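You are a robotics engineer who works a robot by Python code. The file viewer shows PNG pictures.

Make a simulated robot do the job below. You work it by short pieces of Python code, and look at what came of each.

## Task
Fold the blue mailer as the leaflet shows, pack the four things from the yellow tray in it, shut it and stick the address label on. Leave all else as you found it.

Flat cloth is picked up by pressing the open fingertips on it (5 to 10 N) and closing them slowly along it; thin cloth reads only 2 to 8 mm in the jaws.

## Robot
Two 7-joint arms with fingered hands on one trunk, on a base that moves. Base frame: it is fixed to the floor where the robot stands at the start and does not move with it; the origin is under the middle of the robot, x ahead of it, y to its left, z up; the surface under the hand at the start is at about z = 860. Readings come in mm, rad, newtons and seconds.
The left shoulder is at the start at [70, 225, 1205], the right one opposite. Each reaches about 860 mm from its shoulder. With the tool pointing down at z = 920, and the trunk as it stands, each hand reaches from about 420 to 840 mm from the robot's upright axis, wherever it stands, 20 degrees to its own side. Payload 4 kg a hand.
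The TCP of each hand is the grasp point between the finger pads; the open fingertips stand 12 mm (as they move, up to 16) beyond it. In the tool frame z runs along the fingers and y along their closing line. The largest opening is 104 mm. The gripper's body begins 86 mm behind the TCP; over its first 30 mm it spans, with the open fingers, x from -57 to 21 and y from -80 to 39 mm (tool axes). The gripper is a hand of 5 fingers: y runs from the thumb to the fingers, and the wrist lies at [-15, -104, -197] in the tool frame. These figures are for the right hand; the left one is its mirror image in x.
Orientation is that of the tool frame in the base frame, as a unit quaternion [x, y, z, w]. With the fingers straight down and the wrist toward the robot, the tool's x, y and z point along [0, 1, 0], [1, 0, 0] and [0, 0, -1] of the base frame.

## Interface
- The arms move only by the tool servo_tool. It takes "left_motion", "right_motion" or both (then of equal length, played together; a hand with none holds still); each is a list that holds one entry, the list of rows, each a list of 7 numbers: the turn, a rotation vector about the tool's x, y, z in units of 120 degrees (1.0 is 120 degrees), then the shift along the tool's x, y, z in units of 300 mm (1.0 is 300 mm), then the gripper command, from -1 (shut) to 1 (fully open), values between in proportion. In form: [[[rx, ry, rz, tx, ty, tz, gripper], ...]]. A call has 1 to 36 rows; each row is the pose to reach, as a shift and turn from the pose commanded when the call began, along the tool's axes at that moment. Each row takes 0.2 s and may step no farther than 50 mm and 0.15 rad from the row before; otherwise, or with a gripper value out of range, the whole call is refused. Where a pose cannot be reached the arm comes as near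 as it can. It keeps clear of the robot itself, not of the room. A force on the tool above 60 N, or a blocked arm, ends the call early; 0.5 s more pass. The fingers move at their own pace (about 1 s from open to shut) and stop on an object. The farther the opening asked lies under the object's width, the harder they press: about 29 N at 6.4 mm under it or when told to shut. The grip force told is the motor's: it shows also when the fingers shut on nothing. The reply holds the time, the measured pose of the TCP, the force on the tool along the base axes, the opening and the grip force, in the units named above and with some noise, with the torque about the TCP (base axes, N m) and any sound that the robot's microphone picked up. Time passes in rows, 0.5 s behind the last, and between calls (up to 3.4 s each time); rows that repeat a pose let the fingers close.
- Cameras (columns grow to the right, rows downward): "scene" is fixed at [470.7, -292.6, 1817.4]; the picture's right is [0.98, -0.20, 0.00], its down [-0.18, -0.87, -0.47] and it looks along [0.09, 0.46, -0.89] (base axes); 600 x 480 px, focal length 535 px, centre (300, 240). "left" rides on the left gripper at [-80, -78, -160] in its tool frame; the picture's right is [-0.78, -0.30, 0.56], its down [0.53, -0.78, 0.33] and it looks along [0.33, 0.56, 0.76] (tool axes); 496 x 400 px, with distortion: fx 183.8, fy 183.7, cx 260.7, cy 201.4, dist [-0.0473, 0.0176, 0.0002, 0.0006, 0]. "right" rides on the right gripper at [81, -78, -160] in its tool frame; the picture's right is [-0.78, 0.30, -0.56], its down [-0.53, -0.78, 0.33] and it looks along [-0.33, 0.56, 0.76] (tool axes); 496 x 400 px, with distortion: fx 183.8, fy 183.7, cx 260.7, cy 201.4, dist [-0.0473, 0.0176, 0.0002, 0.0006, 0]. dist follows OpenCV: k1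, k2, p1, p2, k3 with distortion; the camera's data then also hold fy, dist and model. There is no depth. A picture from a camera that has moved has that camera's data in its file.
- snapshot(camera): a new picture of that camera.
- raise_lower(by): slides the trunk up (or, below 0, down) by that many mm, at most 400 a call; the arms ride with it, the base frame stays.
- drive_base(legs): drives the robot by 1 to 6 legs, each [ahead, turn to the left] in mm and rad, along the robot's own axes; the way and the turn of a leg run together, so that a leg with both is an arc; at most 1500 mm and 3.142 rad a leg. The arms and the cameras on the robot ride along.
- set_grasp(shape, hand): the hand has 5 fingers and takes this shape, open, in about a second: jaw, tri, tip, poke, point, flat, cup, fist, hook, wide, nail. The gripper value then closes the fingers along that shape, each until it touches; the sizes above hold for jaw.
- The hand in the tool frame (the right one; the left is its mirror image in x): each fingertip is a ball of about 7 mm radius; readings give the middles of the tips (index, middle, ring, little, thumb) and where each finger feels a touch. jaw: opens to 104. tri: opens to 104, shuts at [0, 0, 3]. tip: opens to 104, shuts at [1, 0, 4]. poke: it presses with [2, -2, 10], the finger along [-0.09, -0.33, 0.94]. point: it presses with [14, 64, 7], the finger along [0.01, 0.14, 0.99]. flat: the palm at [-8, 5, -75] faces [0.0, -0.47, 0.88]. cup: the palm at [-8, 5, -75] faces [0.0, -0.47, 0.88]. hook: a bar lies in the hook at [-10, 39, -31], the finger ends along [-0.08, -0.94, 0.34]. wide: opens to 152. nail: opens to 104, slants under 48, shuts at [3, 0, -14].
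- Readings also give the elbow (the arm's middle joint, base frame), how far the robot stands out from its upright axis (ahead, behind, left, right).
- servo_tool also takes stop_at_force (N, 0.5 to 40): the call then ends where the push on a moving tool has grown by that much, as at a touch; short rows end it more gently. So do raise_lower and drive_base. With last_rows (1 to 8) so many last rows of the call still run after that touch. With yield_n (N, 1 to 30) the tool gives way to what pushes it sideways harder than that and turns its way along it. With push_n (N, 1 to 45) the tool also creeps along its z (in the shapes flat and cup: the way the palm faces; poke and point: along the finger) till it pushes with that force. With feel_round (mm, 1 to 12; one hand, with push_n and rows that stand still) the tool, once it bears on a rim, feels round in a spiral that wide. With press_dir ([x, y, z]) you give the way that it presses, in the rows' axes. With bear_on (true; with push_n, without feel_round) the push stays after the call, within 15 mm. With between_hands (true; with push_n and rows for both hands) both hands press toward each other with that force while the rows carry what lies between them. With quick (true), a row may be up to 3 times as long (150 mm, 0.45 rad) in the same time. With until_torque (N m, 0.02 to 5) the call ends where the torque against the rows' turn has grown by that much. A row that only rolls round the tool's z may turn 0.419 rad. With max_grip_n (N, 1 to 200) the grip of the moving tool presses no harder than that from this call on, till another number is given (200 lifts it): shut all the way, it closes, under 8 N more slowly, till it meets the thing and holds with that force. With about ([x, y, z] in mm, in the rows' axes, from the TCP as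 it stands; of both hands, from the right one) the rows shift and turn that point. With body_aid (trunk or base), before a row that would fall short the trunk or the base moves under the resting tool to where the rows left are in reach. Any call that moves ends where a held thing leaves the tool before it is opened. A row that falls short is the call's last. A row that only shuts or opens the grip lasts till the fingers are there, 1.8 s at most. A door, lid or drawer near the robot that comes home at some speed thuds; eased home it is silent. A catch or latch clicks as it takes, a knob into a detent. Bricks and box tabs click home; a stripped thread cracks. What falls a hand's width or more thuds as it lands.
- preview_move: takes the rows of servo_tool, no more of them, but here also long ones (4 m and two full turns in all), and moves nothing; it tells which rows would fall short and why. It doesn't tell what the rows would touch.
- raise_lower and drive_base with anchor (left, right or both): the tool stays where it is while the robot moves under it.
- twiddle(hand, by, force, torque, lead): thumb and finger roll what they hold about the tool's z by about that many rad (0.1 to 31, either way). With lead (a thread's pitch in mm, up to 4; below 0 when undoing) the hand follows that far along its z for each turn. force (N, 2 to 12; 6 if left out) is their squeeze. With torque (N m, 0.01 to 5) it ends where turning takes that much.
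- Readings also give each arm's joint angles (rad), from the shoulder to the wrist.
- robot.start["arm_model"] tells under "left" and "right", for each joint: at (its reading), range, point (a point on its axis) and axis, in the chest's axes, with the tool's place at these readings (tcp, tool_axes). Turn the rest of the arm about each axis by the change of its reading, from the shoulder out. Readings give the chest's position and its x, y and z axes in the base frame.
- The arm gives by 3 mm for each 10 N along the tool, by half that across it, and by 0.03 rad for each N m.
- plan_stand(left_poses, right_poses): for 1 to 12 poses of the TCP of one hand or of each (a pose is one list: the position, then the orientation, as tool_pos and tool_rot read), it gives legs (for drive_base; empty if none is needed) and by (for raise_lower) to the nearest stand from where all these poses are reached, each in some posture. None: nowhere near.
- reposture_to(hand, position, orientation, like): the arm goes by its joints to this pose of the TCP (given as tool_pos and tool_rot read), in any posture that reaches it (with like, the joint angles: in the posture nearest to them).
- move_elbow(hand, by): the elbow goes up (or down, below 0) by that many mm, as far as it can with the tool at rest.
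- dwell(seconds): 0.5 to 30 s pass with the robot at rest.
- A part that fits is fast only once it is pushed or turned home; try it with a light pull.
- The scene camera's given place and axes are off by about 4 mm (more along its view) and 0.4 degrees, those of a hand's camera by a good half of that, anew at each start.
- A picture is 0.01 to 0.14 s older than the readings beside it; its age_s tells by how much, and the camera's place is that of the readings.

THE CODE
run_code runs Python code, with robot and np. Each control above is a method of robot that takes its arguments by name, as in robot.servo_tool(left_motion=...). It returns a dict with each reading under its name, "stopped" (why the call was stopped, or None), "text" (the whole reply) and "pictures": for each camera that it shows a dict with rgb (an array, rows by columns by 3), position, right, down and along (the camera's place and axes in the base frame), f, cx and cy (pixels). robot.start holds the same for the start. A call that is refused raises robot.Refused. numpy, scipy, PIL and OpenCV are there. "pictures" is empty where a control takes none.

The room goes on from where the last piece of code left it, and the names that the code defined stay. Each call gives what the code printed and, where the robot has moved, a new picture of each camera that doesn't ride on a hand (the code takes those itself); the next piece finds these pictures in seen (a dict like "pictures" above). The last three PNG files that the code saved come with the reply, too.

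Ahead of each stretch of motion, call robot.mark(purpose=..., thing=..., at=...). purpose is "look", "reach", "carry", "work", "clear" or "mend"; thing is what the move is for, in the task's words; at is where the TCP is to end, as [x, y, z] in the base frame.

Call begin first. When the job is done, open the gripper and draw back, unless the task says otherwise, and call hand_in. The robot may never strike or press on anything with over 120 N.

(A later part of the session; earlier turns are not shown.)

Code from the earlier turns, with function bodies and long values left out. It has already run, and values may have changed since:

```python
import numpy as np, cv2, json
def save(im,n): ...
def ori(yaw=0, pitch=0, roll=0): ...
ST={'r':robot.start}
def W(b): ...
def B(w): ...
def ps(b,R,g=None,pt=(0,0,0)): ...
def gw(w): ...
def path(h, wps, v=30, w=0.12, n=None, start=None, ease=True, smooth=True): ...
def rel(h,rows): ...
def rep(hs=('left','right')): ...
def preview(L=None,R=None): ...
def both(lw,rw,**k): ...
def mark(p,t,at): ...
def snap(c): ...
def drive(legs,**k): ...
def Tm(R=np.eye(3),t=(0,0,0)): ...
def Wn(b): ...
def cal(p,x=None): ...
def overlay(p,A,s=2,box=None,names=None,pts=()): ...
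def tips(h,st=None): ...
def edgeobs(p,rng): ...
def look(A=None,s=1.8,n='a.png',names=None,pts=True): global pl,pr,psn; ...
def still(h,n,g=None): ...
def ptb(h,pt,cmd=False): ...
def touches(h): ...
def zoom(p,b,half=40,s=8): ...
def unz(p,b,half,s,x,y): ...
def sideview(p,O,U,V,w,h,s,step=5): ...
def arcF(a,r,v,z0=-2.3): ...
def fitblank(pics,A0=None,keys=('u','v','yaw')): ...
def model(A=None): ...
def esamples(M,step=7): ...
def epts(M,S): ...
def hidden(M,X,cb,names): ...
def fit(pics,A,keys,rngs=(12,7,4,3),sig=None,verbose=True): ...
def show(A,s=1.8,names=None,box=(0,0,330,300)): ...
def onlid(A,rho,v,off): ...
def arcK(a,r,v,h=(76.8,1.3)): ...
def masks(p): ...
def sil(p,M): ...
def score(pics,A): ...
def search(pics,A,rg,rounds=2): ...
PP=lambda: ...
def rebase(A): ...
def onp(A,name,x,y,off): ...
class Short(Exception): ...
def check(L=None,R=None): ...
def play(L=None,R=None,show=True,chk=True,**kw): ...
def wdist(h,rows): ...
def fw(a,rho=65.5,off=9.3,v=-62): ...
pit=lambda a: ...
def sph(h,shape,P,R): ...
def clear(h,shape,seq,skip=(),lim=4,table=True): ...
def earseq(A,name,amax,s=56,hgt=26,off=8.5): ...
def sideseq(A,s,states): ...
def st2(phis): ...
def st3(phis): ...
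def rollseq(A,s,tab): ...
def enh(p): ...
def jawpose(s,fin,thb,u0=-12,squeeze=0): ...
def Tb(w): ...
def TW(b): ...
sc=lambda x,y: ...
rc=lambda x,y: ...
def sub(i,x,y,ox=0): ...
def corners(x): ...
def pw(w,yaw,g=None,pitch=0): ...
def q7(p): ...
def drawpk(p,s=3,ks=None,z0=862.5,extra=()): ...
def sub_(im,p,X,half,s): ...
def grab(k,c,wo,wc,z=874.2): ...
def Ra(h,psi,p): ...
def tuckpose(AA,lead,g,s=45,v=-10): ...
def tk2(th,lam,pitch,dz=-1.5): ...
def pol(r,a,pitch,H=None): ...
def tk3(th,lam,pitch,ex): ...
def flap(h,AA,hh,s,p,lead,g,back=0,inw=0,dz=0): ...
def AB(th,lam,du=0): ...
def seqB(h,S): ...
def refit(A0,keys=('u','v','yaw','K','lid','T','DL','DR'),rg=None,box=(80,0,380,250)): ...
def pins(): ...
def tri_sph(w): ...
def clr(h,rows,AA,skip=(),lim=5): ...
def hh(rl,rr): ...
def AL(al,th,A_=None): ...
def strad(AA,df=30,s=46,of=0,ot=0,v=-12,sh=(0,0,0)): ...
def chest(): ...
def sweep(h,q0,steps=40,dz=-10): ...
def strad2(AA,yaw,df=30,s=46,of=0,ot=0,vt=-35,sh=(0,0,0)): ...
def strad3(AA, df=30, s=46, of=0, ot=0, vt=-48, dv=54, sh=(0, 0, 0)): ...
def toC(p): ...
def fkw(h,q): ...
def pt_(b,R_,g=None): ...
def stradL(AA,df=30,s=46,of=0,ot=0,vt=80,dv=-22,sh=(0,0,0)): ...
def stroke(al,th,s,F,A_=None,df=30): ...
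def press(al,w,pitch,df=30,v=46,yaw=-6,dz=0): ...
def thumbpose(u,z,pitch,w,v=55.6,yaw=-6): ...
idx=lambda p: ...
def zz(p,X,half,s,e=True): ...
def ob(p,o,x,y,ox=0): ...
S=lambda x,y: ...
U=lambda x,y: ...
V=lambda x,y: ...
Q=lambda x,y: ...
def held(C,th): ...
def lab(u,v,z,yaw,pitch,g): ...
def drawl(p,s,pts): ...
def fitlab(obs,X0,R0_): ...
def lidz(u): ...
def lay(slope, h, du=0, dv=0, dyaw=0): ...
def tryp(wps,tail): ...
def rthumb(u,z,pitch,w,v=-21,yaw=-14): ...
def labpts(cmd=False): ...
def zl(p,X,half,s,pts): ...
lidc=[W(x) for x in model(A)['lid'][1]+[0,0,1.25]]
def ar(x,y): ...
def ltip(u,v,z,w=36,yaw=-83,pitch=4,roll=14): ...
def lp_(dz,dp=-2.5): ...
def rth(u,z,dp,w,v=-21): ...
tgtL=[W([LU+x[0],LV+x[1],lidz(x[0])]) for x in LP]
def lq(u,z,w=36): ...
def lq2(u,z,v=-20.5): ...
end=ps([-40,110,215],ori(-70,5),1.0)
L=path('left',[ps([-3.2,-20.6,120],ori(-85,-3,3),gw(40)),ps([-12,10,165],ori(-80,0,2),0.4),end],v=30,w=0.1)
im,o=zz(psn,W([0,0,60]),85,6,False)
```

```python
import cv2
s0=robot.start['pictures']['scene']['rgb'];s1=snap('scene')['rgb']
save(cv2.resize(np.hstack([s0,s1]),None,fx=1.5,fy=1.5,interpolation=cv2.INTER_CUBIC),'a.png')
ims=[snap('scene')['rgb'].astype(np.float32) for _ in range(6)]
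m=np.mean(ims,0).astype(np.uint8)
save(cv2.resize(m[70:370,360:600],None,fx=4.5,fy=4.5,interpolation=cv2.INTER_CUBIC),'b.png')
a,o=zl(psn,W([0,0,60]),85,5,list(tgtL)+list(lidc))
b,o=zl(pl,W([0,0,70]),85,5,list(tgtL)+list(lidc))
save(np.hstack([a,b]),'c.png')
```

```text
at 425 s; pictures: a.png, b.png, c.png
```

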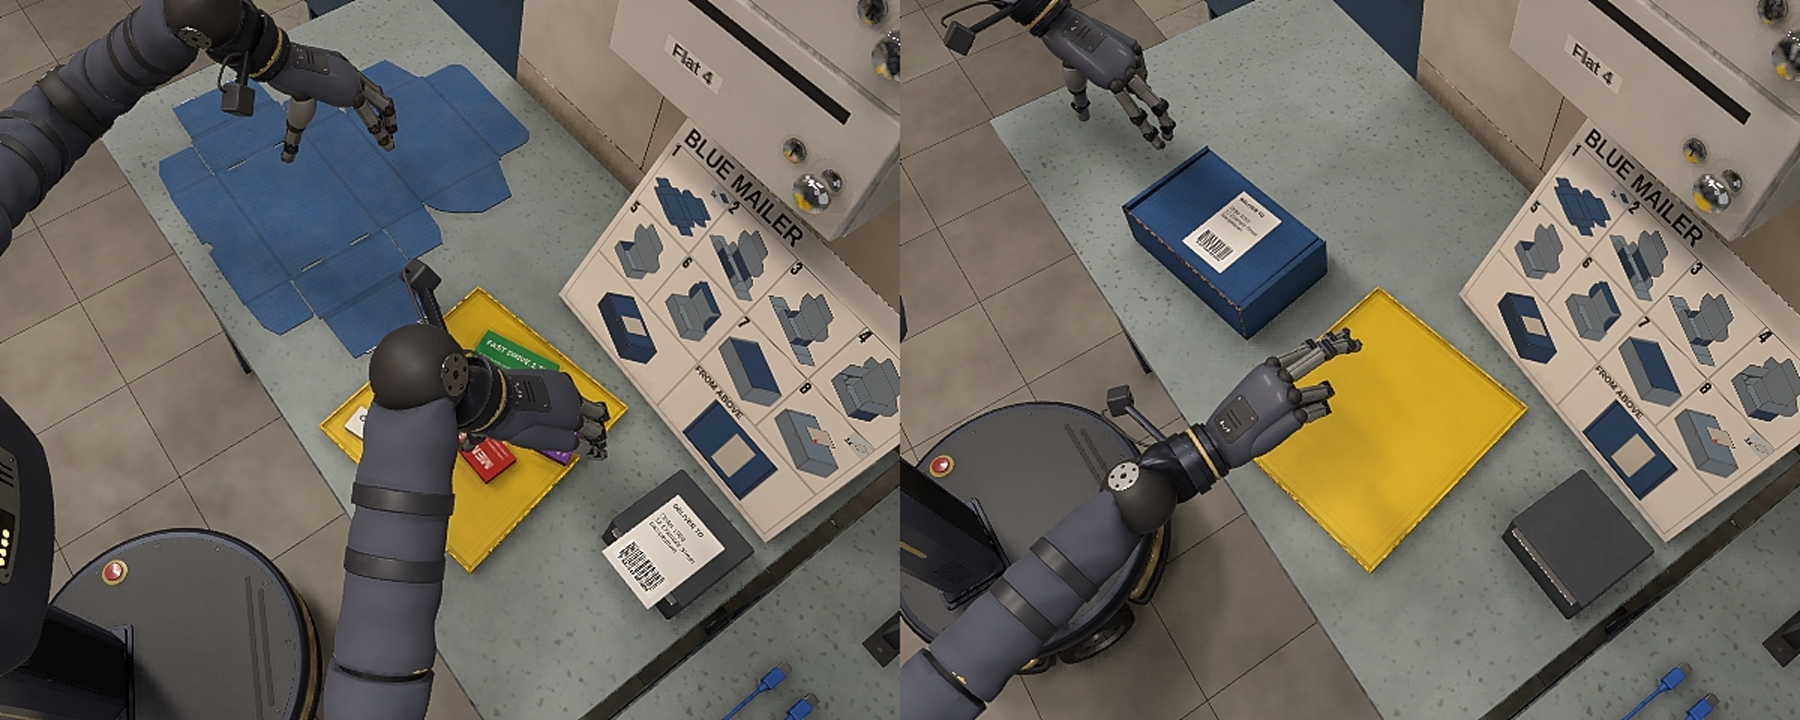

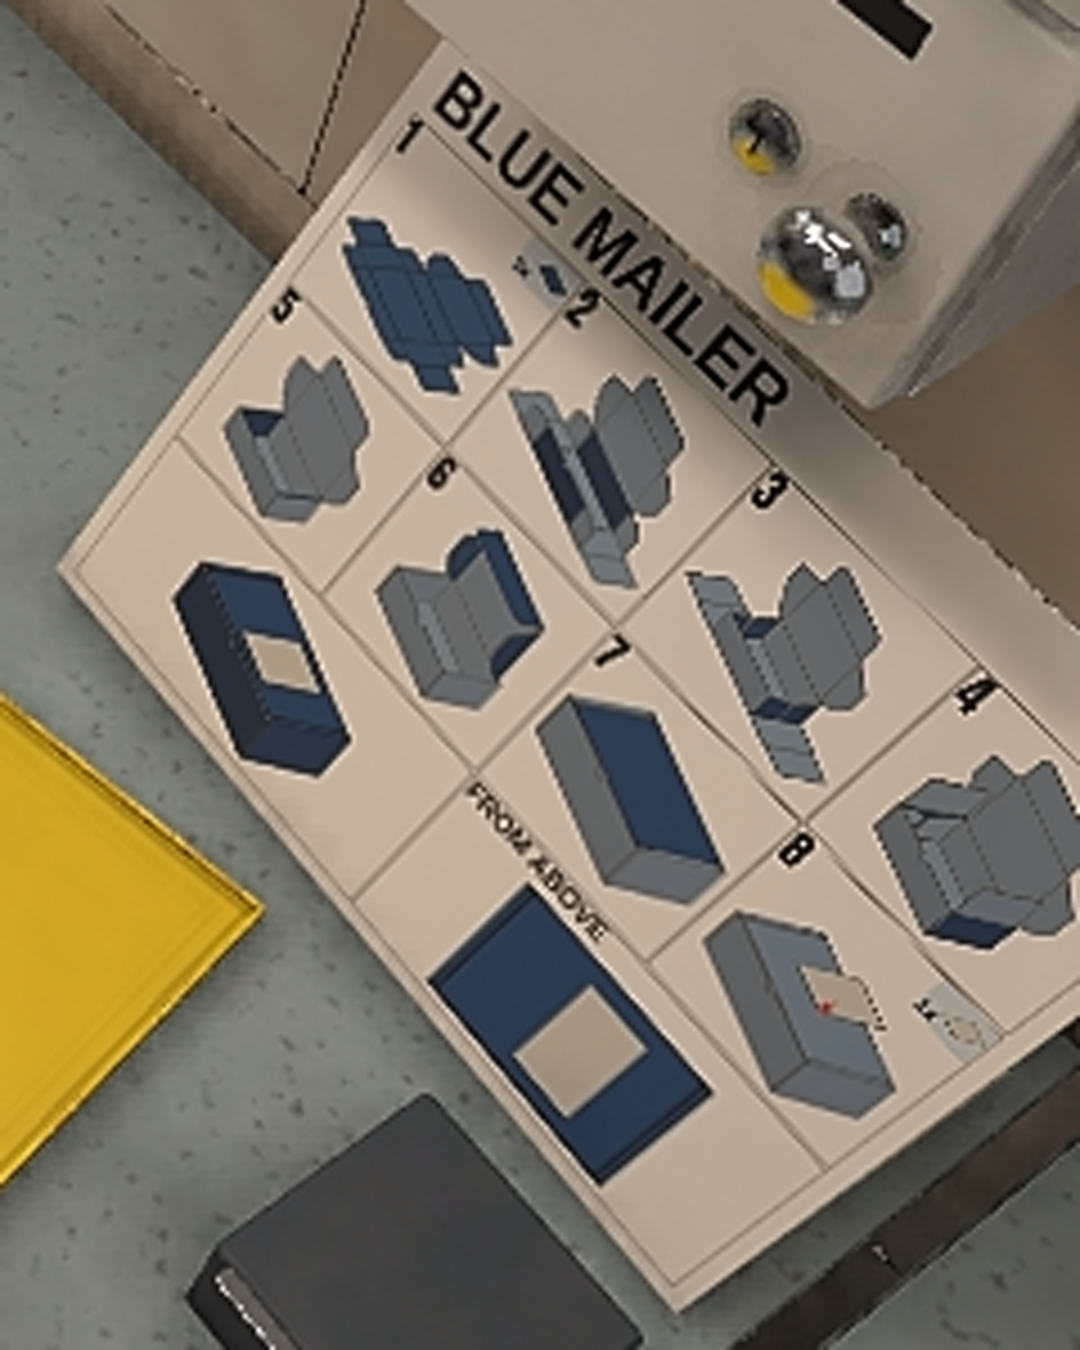

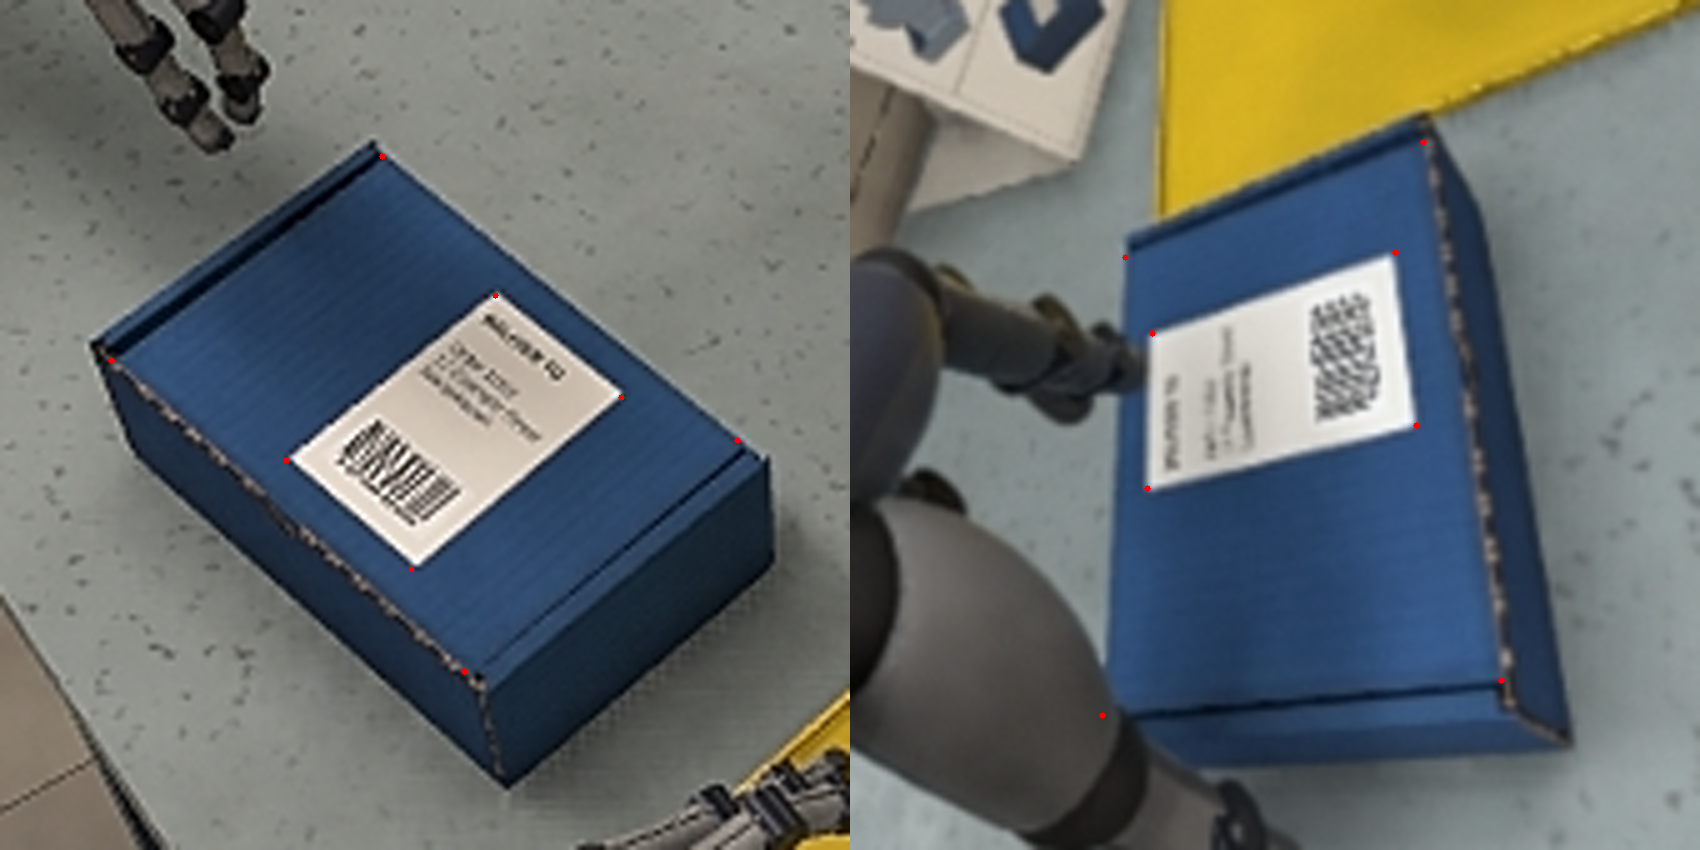

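Request:
hand_in()

```text
Handed in.
```

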